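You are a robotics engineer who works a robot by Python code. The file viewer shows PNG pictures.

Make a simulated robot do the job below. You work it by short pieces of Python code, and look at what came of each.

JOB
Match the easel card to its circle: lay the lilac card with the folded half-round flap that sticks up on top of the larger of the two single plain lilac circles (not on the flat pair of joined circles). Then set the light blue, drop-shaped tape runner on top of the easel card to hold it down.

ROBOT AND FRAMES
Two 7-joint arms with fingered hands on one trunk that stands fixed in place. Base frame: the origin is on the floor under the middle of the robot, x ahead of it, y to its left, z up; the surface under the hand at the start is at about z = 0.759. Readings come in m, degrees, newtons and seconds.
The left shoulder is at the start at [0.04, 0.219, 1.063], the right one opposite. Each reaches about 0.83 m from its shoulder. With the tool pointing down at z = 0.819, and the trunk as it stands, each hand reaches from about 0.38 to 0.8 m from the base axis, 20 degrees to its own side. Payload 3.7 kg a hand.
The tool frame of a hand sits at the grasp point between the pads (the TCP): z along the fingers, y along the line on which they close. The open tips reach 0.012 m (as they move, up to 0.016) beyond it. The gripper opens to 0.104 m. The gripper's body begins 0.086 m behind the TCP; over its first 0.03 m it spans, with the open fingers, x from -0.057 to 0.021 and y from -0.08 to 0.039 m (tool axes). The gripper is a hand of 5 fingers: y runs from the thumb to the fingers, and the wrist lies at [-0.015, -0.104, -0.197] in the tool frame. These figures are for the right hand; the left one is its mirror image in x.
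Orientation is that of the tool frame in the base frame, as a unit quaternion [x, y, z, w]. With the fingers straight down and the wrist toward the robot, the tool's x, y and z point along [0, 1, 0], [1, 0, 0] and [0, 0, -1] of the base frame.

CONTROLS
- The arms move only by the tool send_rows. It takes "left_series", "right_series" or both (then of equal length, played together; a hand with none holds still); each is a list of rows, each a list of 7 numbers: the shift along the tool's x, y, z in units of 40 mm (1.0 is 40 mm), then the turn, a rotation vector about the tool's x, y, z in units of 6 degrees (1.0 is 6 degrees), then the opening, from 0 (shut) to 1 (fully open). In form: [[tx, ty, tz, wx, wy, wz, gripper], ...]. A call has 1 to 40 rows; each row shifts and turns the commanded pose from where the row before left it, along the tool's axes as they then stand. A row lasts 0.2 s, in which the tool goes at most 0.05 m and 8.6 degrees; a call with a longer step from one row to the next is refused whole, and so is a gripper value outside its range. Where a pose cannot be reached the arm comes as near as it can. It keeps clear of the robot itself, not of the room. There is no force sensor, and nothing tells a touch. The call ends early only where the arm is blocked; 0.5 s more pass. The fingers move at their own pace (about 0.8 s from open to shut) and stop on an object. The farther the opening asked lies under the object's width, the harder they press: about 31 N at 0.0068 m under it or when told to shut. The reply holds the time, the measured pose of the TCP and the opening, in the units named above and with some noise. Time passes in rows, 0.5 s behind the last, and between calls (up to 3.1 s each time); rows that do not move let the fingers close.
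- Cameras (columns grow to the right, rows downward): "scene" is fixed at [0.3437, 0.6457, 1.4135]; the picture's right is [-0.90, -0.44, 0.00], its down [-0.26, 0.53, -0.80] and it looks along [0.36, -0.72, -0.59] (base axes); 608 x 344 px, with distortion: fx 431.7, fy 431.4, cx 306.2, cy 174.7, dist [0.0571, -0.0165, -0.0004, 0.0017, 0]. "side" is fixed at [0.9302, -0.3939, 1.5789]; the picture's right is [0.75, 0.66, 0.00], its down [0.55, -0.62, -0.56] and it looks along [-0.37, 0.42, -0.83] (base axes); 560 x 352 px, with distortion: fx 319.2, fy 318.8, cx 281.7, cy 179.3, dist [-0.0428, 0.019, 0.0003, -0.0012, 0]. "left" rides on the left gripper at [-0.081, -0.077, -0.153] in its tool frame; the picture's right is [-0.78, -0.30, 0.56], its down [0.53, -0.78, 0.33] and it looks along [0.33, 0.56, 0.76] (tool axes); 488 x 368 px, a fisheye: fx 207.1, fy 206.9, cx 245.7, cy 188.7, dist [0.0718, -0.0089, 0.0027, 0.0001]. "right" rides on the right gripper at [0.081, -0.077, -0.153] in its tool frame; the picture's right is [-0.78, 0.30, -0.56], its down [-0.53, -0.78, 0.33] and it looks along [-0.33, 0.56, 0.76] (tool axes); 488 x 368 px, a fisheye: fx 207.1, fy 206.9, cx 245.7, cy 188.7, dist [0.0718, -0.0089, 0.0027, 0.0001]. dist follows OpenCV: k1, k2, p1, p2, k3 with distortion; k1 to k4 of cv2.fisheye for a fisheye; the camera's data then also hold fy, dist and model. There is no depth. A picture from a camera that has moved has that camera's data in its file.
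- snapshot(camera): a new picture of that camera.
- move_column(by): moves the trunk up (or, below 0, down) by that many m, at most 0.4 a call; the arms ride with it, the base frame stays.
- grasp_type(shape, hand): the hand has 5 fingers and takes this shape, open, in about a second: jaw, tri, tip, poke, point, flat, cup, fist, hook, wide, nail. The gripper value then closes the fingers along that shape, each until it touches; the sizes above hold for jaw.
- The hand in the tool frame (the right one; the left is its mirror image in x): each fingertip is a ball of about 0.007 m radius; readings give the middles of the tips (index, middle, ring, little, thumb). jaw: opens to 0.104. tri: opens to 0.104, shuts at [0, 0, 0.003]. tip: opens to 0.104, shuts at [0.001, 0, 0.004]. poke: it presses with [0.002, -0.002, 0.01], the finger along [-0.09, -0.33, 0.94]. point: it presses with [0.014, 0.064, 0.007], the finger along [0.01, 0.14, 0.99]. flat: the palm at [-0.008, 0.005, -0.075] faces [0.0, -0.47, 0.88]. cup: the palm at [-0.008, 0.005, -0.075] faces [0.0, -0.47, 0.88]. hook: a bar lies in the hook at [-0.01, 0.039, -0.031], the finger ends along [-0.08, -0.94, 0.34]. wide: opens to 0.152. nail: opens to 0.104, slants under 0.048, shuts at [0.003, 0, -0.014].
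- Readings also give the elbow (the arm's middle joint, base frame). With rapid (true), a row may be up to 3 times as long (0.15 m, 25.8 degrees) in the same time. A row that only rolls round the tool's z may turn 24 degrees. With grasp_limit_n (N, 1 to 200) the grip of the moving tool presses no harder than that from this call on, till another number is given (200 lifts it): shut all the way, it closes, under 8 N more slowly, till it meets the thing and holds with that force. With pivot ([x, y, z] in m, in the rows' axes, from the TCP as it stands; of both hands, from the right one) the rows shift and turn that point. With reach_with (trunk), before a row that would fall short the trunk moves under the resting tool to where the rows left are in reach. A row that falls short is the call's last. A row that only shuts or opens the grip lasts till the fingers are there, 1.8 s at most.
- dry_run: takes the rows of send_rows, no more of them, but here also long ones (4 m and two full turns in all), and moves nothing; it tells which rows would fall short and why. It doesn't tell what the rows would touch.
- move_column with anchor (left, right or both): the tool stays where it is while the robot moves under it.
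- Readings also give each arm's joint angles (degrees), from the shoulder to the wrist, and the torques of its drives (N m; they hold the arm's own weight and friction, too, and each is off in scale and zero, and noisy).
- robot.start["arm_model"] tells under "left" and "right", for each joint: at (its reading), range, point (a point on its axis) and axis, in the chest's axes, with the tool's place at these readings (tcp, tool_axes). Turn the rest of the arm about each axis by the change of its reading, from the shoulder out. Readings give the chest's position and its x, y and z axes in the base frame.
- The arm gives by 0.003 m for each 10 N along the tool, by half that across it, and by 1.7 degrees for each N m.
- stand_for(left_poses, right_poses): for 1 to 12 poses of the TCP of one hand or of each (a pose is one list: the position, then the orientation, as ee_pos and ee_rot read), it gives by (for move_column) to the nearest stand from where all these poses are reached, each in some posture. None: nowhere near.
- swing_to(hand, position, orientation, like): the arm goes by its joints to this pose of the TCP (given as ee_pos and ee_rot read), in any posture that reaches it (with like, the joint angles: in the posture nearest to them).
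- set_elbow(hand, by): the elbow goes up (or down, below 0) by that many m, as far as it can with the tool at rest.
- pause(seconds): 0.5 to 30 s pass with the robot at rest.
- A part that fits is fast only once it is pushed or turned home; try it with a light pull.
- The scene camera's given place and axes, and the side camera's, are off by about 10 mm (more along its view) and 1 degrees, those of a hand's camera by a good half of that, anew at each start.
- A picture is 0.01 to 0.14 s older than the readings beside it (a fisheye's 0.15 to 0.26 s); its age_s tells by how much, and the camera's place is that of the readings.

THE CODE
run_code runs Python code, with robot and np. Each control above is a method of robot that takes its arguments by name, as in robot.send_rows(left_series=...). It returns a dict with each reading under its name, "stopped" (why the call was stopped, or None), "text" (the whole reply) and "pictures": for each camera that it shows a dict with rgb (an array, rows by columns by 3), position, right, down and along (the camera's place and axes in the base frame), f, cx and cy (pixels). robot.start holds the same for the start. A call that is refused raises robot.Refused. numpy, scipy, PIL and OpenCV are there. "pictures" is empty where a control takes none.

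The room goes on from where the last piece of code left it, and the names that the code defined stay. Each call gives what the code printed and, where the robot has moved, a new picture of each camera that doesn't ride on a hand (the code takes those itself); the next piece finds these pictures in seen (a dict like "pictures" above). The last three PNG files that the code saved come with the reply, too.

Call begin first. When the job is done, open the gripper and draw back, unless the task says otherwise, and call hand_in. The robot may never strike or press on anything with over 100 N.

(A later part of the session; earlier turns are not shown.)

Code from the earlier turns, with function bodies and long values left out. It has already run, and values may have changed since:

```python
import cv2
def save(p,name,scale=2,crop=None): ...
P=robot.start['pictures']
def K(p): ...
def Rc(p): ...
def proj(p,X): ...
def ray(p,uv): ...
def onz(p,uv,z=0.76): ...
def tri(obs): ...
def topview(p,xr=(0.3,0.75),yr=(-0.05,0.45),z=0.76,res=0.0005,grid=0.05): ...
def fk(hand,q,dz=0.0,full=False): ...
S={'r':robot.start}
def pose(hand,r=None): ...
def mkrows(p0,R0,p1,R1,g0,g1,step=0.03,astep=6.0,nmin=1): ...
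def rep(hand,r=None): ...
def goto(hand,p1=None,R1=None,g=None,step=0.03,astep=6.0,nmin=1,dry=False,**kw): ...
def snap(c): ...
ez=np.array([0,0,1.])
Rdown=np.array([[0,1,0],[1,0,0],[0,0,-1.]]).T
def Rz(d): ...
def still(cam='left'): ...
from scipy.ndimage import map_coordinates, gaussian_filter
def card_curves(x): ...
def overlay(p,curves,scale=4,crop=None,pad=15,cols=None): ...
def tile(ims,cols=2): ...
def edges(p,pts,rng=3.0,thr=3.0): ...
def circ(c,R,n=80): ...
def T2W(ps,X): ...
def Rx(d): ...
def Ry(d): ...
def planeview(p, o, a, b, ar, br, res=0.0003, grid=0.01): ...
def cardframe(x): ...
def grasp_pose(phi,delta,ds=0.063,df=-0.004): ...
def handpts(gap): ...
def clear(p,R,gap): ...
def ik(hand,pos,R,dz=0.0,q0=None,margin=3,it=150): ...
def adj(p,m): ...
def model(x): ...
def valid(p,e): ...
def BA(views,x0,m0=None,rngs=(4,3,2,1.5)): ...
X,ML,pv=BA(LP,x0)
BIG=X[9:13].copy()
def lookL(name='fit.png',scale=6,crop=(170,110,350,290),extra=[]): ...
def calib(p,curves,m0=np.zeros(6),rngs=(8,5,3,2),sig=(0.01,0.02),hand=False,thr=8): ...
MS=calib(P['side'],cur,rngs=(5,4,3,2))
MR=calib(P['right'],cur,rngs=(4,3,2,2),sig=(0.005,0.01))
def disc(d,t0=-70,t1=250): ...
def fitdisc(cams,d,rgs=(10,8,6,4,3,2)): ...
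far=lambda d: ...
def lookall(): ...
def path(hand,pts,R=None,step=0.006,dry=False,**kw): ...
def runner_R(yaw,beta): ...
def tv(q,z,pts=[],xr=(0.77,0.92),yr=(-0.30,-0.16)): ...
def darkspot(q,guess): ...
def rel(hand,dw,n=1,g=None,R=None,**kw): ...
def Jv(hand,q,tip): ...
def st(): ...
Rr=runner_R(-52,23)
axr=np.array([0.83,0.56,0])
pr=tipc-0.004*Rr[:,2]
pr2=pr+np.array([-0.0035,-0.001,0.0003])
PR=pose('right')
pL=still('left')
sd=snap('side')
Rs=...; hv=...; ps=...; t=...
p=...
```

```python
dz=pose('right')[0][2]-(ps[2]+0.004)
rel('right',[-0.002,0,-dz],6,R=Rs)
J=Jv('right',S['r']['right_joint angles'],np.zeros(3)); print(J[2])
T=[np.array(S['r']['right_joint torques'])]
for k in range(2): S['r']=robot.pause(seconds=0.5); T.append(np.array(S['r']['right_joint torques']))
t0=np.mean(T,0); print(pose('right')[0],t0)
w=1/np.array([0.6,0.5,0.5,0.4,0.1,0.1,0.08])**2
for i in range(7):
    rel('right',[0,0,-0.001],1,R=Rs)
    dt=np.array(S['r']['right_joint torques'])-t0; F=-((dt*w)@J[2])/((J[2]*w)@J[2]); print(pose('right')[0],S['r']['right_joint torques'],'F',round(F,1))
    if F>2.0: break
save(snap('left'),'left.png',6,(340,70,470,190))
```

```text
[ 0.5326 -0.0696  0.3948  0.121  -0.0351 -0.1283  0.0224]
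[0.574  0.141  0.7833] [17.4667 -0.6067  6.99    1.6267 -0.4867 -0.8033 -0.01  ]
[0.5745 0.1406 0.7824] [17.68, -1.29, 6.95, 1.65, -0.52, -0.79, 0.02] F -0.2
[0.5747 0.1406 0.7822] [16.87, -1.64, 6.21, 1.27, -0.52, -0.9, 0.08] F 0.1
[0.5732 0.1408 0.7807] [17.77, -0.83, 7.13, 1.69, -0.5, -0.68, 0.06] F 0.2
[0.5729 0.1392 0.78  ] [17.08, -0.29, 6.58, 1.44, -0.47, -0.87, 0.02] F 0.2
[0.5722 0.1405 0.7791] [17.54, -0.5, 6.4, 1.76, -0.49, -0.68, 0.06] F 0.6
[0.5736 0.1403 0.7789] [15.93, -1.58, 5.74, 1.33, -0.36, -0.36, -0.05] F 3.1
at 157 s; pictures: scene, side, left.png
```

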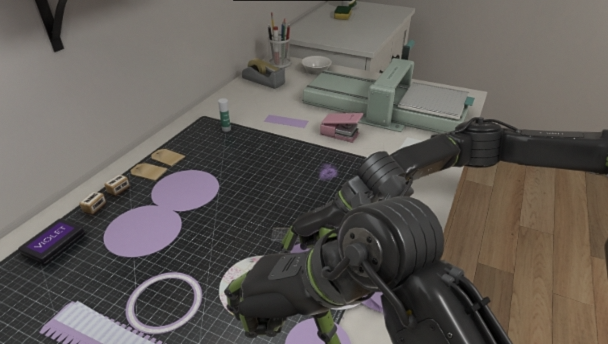

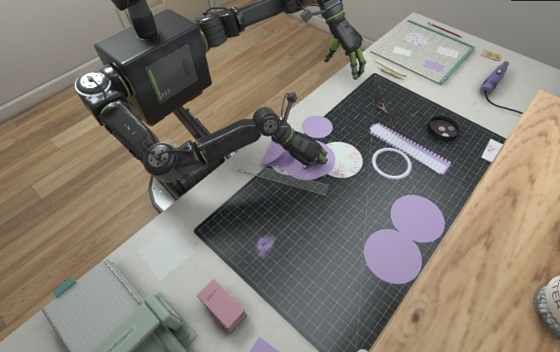

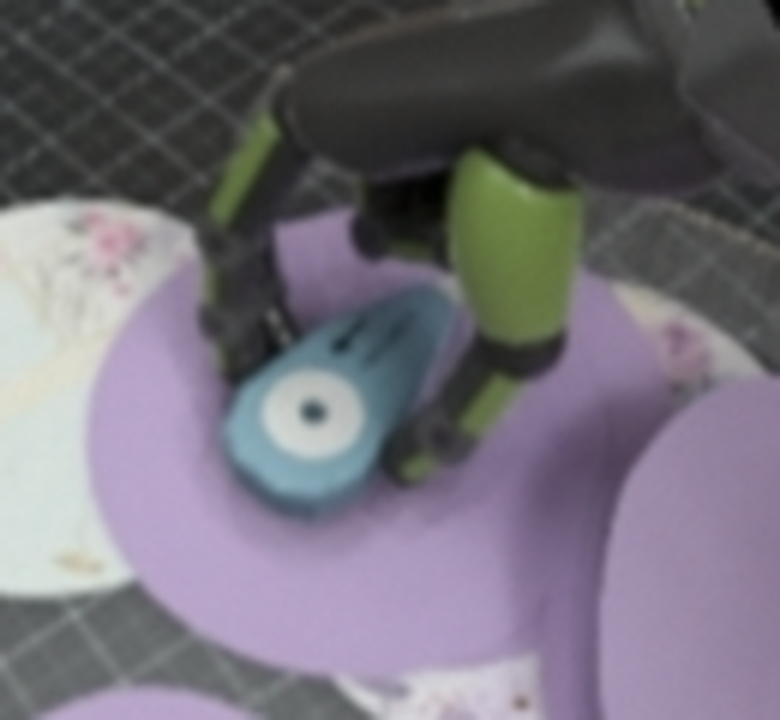

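```python
rel('right',[0,0,0.0004],1,R=Rs)
goto('right',g=0.60,nmin=10); S['r']=robot.pause(seconds=0.5); print(S['r']['right_finger_gap'],S['r']['right_fingertips'])
save(snap('left'),'left0.png',6,(340,70,470,190))
if S['r']['right_finger_gap']>0.054:
    rel('right',[0,0,0.025],6,R=Rs); rel('right',[0,0,0.09],6,R=Rs); rep('right')
p=still('right'); save(p,'right.png',2.5)
```

```text
right pos [0.5727, 0.14, 0.7796] rot [0.628, 0.751, 0.131, -0.155] gap 0.0659 q [78.3, 5.2, -74.1, 74.8, -126.9, 63.1, -112.5] elbow [0.352, -0.2274, 0.9061] stopped None
 err mm [-0.1  0.2  0.5] deg [ 0.1 -0.1 -0.1]
0.0655 [[0.0078, 0.0375, 0.0037], [-0.0089, 0.0409, 0.0047], [-0.0248, -0.0066, -0.0559], [-0.0367, -0.0079, -0.0624], [-0.0002, -0.0382, 0.0024]]
right pos [0.574, 0.1393, 0.893] rot [0.628, 0.751, 0.131, -0.156] gap 0.0639 q [89.5, 2.5, -67.3, 70.4, -118.2, 72.7, -116.7] elbow [0.3599, -0.2156, 0.9657] stopped None
at 166 s; pictures: scene, side, left0.png, right.png
```

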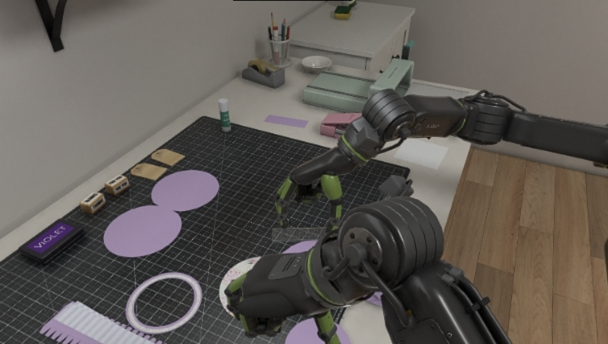

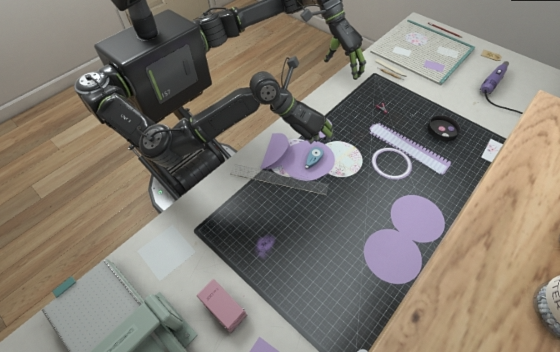

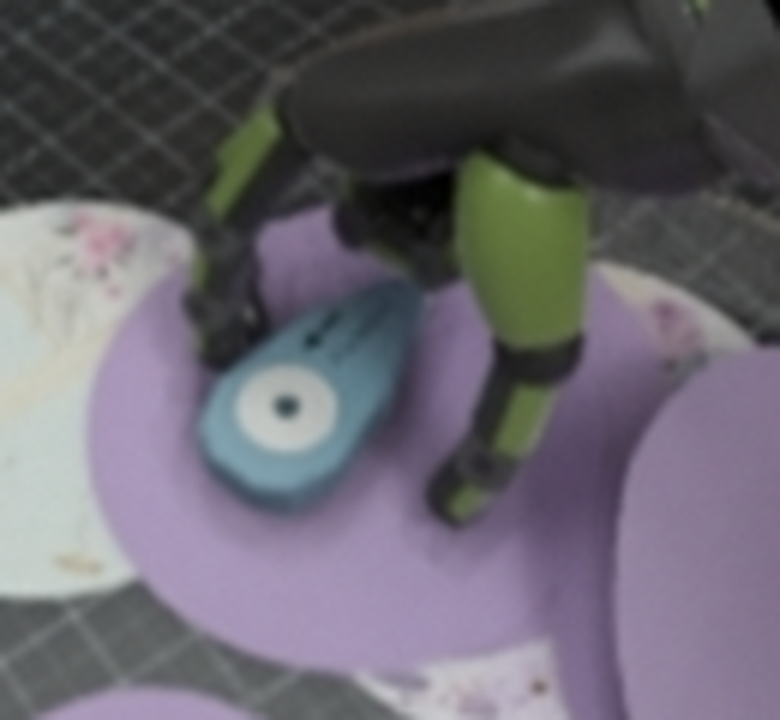

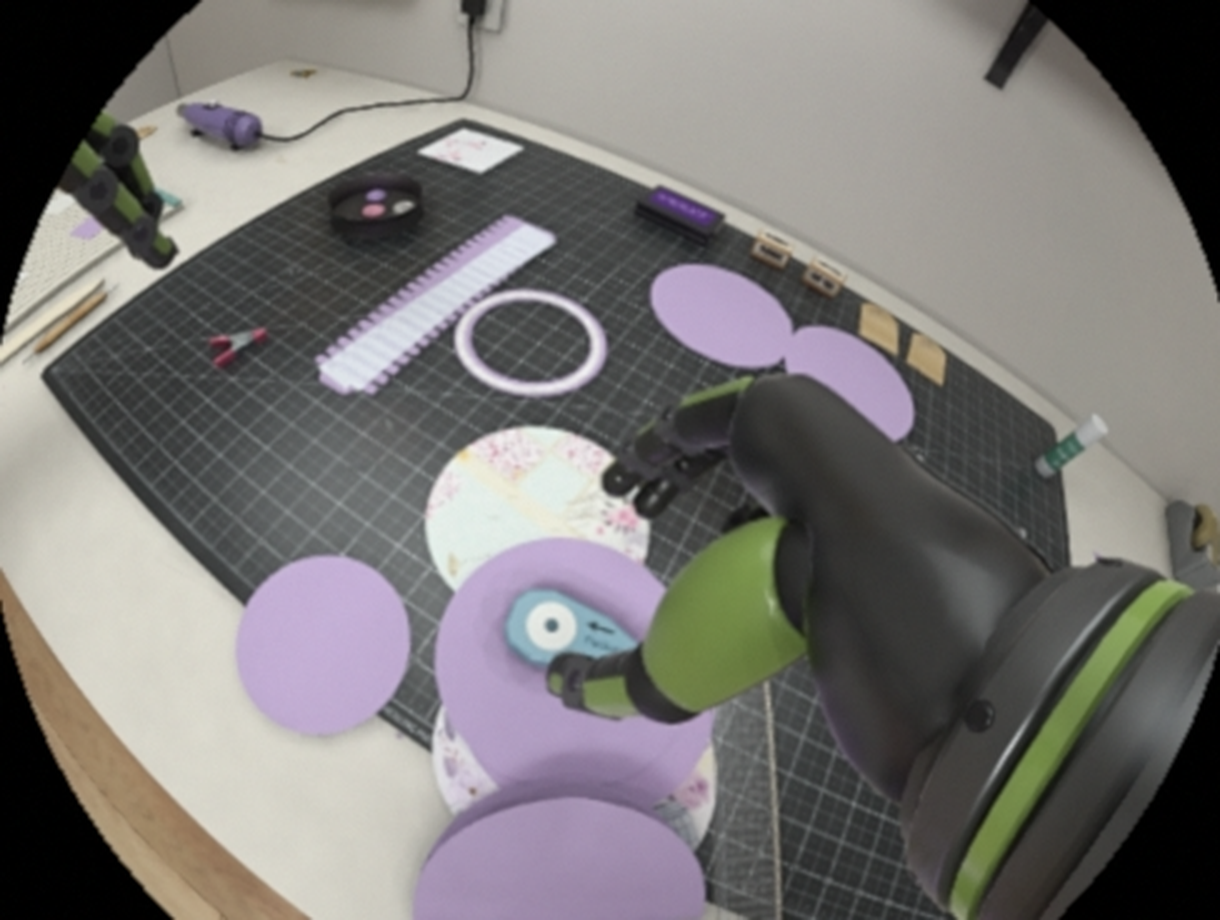

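```python
r=goto('right',[0.54,-0.13,0.97],Rdown,dry=True)
if 'short' not in r['text']: goto('right',[0.54,-0.13,0.97],Rdown,g=1.0)
r=goto('left',[0.46,0.24,0.96],Rdown,dry=True)
if 'short' not in r['text']: goto('left',[0.46,0.24,0.96],Rdown)
S['r']=robot.pause(seconds=2.0)
pL=still('left'); pR=snap('right'); sd=snap('side'); sc=snap('scene')
def tvc(q):
    im=topview(q,(0.36,0.74),(-0.06,0.32),z=0.763,res=0.00055)
    for w in circ(BIG[:3],BIG[3]): cv2.circle(im,(int((0.32-w[1])/0.00055),int((0.74-w[0])/0.00055)),1,(255,0,0),-1)
    return im
save(np.hstack([tvc(adj(pL,ML)),tvc(adj(sd,MS))]),'top.png',1)
save(pL,'left.png',5,(230,100,430,290))
save(np.vstack([topview(adj(q,MS),(0.36,1.05),(-0.5,0.7),res=0.0012,grid=0.1) for q in [P['side'],sd]]),'cmp.png',1)
```

```text
every row is in reach
right fingertips at the last pose, as now bent (base frame): [[0.577, -0.122, 0.965], [0.577, -0.139, 0.965], [0.532, -0.155, 1.025], [0.531, -0.167, 1.031], [0.5, -0.13, 0.966]]
right pos [0.5414, -0.13, 0.9687] rot [0.707, 0.707, 0.001, 0.0] gap 0.0966 q [100.2, 32.5, -67.1, 93.9, -112.1, 98.3, -124.7] elbow [0.3139, -0.3735, 1.031] stopped None
 err mm [ 1.4  0.  -1.3] deg [ 0.1 -0.1  0. ]
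every row is in reach
left fingertips at the last pose, as now bent (base frame): [[0.519, 0.231, 0.957], [0.519, 0.249, 0.956], [0.454, 0.265, 1.015], [0.453, 0.276, 1.022], [0.402, 0.239, 0.958]]
left pos [0.4598, 0.2402, 0.9581] rot [0.707, 0.707, 0.001, 0.001] gap 0.0984 q [107.8, 58.7, -74.6, 114.5, 80.4, -92.9, 54.2] elbow [0.2128, 0.4805, 1.0342] stopped None
 err mm [-0.2  0.2 -1.9] deg [ 0.  -0.2  0. ]
at 173 s; pictures: scene, side, top.png, left.png, cmp.png
```

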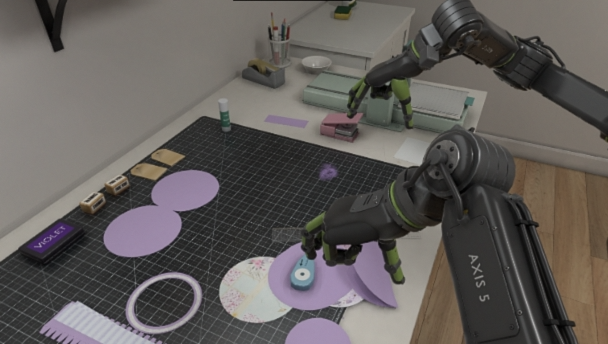

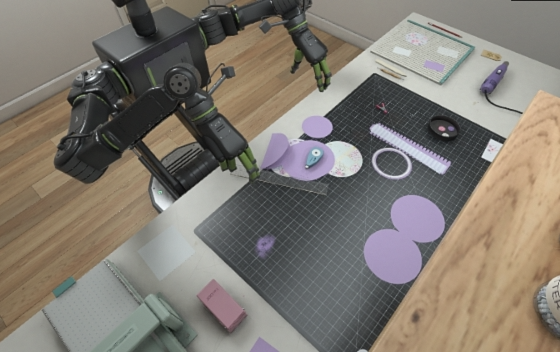

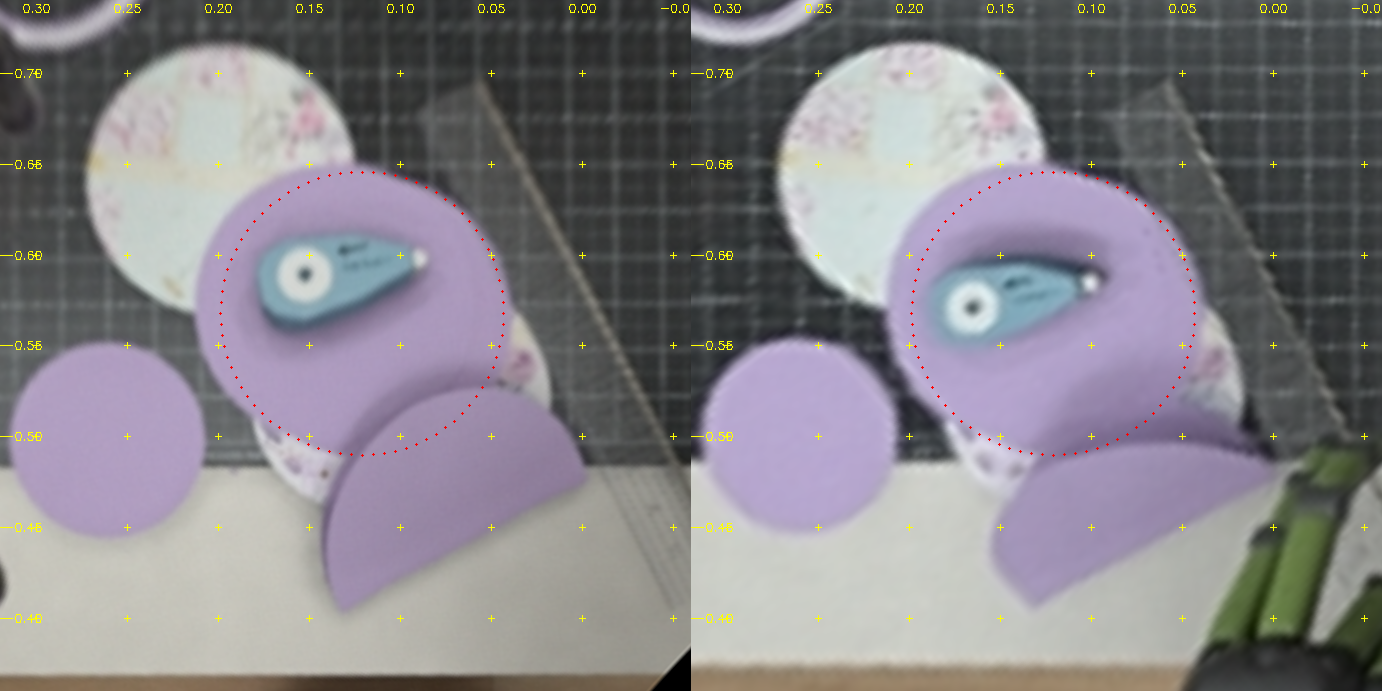

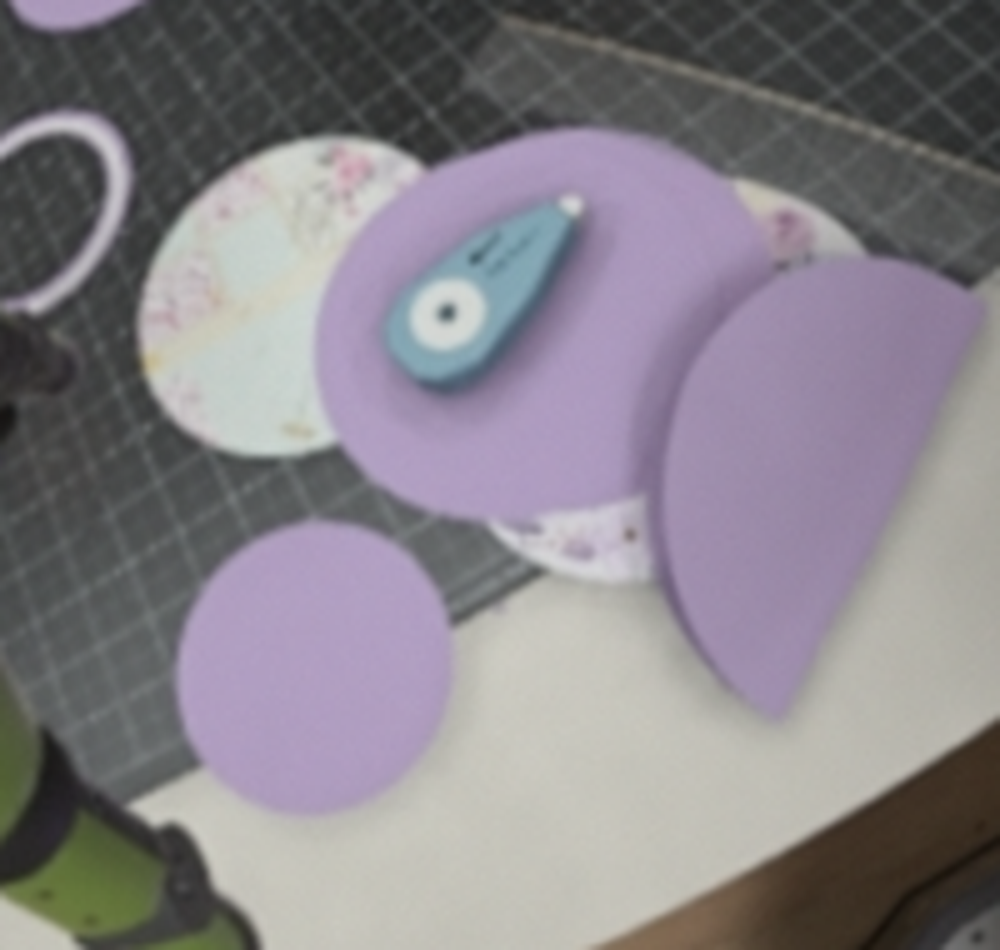

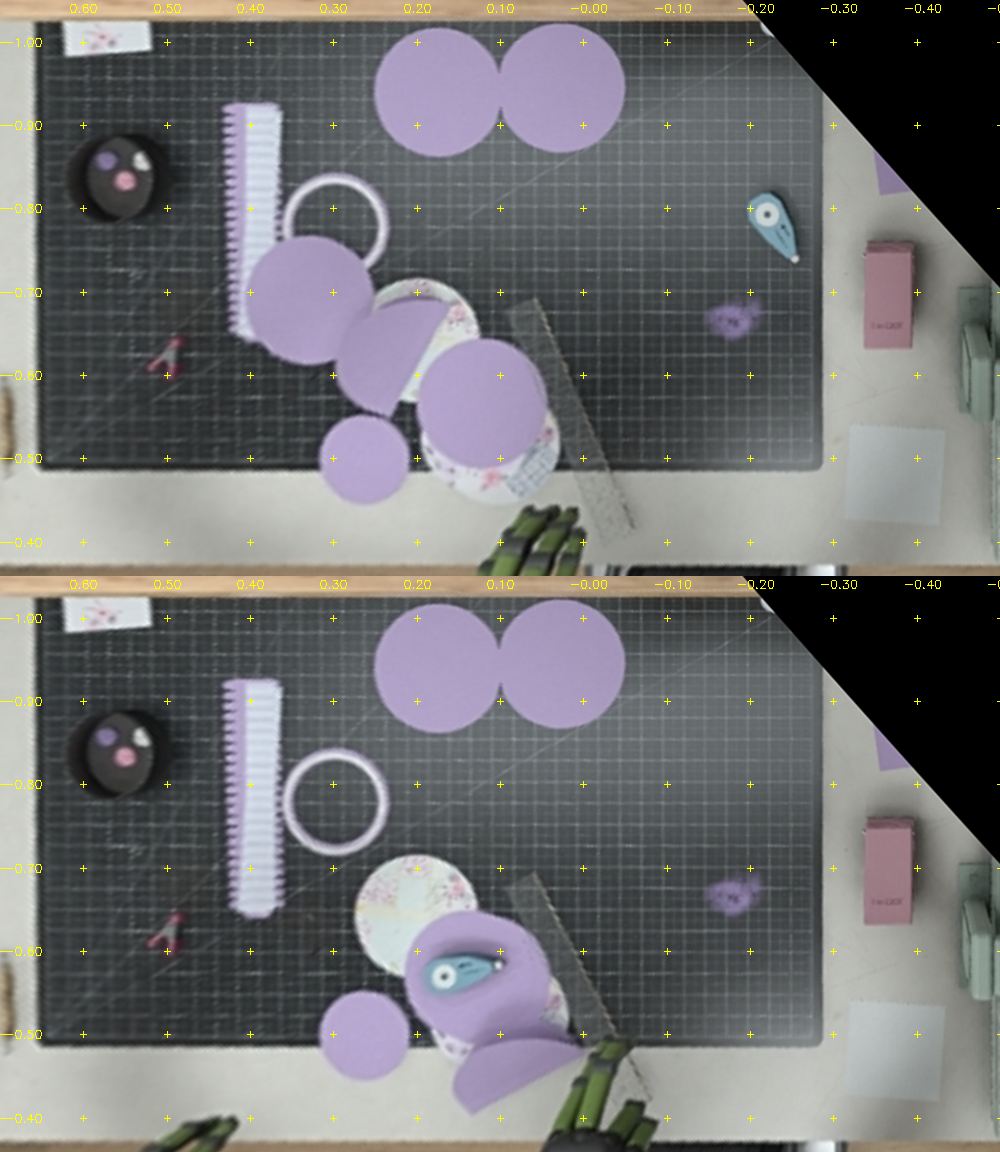

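```python
r=goto('right',[0.58,-0.10,0.93],Rz(25)@Rdown,dry=True)
if 'short' not in r['text']: goto('right',[0.58,-0.10,0.93],Rz(25)@Rdown)
pR=still('right')
A=[topview(q,(0.36,0.74),(-0.14,0.24),z=0.762,res=0.00055) for q in [adj(P['right'],MR),adj(pR,MR)]]
save(np.hstack(A),'top.png',1)
goto('right',[0.50,-0.22,1.0],Rdown); goto('left',[0.45,0.33,1.0],Rdown)
s1=snap('side'); S['r']=robot.pause(seconds=5.0); s2_=snap('side')
a,b=[gaussian_filter(s['rgb'].astype(float).mean(2),1)[120:200,225:370] for s in (s1,s2_)]
print('max change over 5 s',np.abs(a-b*a.mean()/b.mean()).max())
save(s2_,'side.png',7,(220,105,380,210))
save(np.hstack([topview(adj(q,MS),(0.36,0.74),(-0.14,0.24),z=0.762,res=0.00055) for q in [P['side'],s2_]]),'cmp.png',1)
```

```text
every row is in reach
right fingertips at the last pose, as now bent (base frame): [[0.627, -0.067, 0.927], [0.634, -0.083, 0.926], [0.582, -0.126, 0.986], [0.586, -0.137, 0.992], [0.524, -0.125, 0.928]]
right pos [0.5759, -0.0991, 0.9292] rot [0.537, 0.843, -0.001, 0.002] gap 0.0966 q [93.8, 30.4, -66.2, 85.1, -106.9, 83.4, -152.5] elbow [0.3259, -0.3637, 1.002] stopped None
 err mm [-4.1  0.9 -0.8] deg [-0.2 -0.1  0. ]
right pos [0.5019, -0.2231, 1.001] rot [0.706, 0.708, 0.0, -0.003] gap 0.0966 q [102.5, 47.0, -62.5, 99.9, -104.5, 101.3, -132.5] elbow [0.2615, -0.4389, 1.0341] stopped None
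 err mm [ 1.9 -3.1  1. ] deg [0.2 0.2 0.2]
left pos [0.4493, 0.3291, 1.0005] rot [0.707, 0.707, 0.0, 0.001] gap 0.0984 q [112.9, 67.4, -72.3, 105.8, 86.1, -95.8, 37.4] elbow [0.1667, 0.5063, 1.0322] stopped None
 err mm [-0.7 -0.9  0.5] deg [-0.1 -0.1  0. ]
max change over 5 s 2.5307821056022988
at 187 s; pictures: scene, side, top.png, side.png, cmp.png
```

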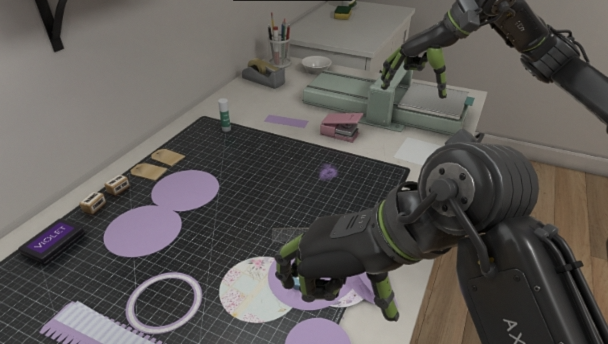

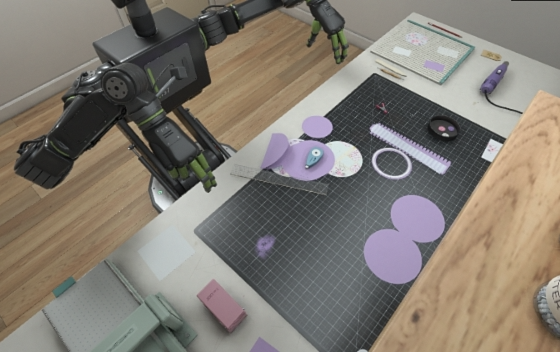

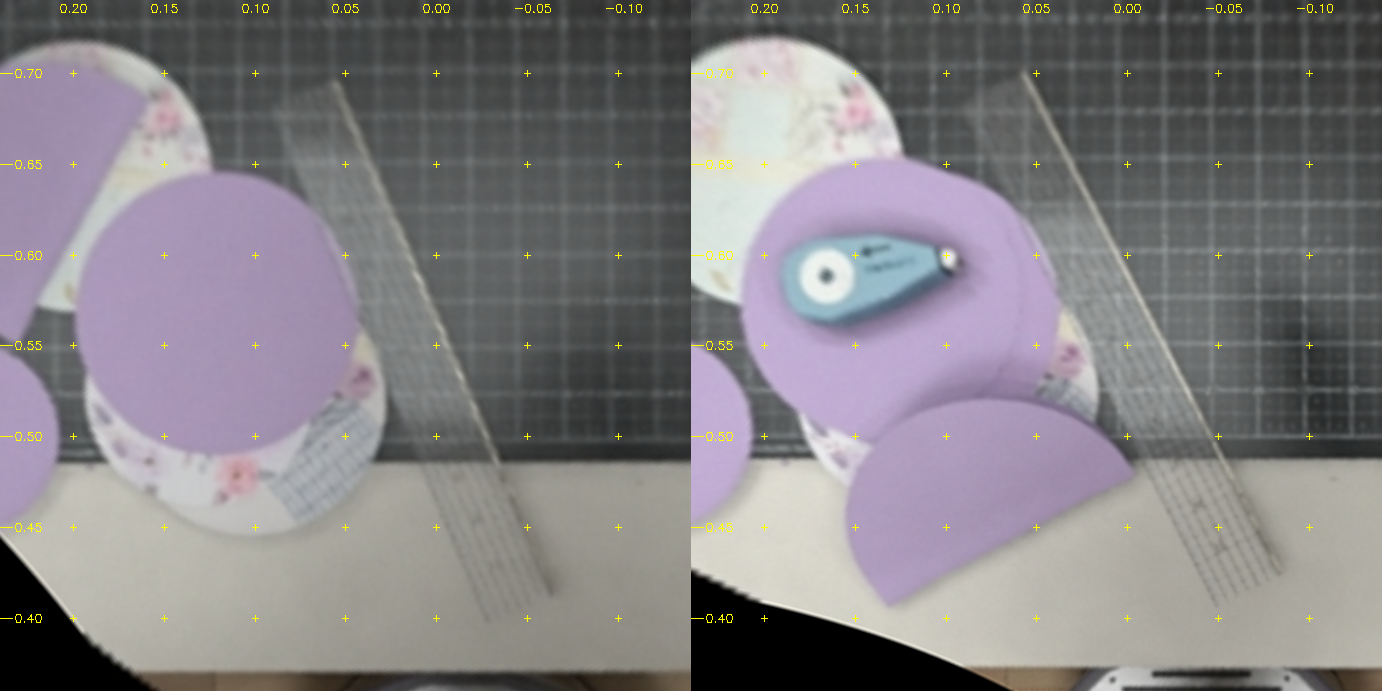

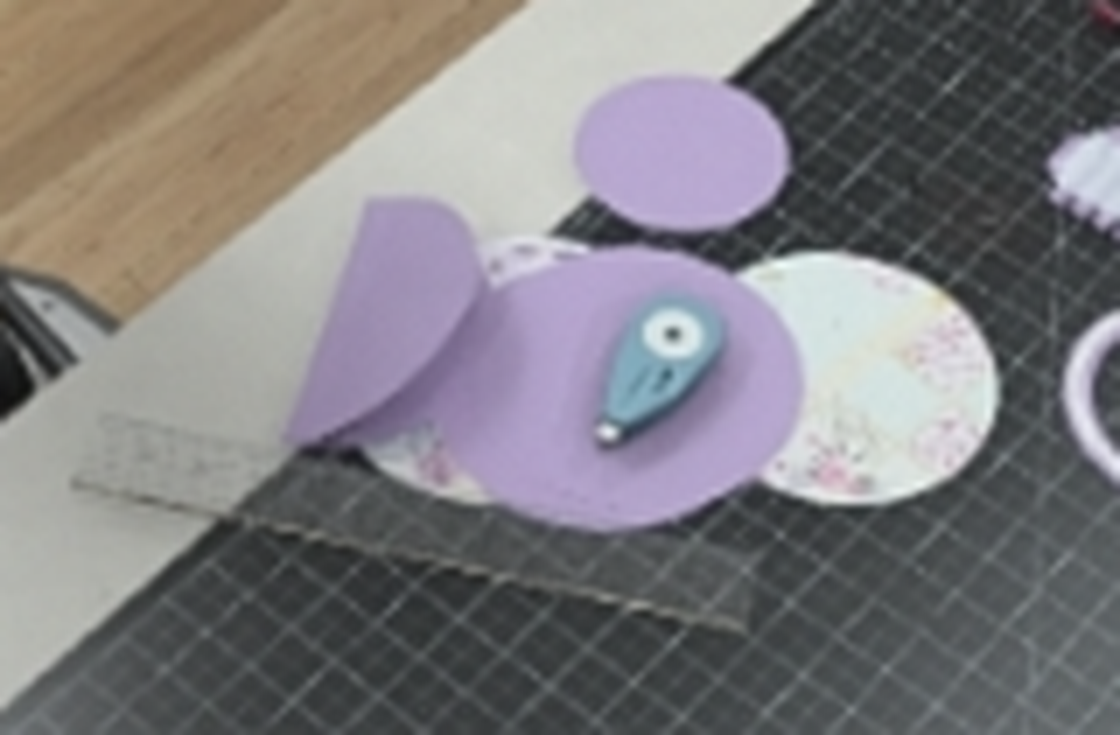

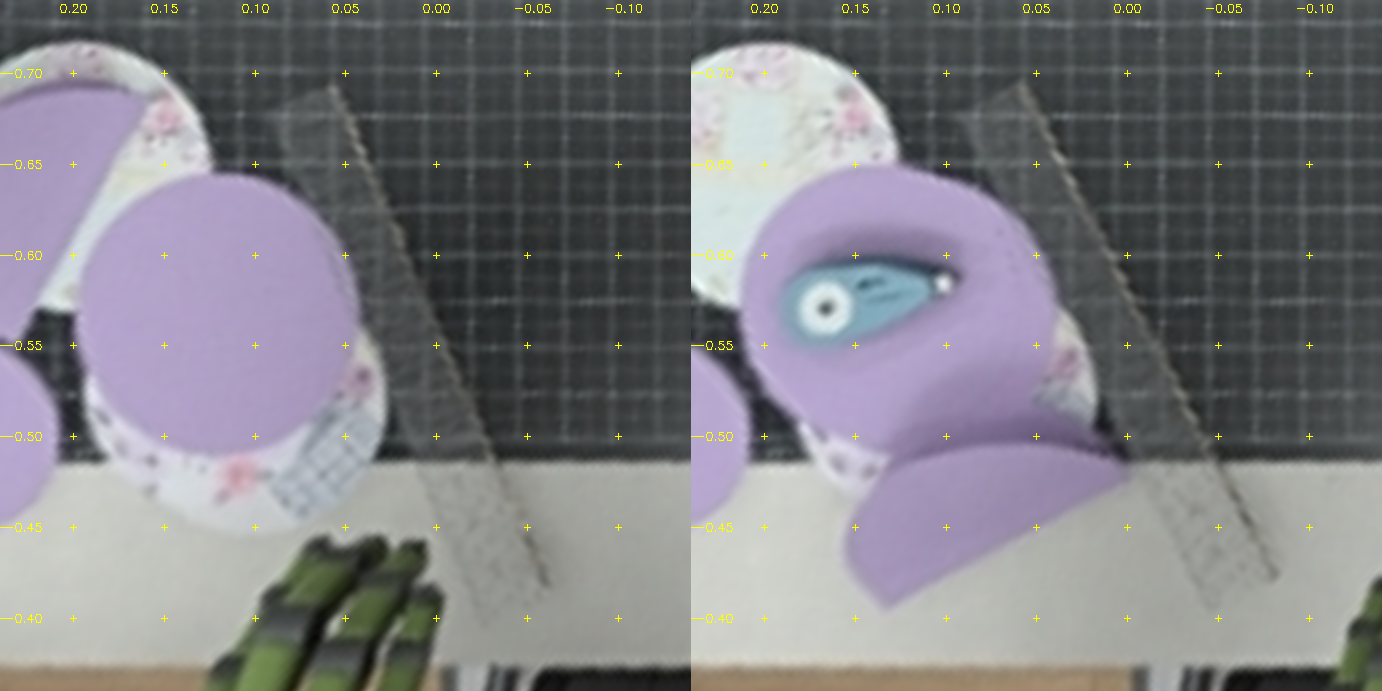

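Request:
hand_in()

```text
Handed in.
```

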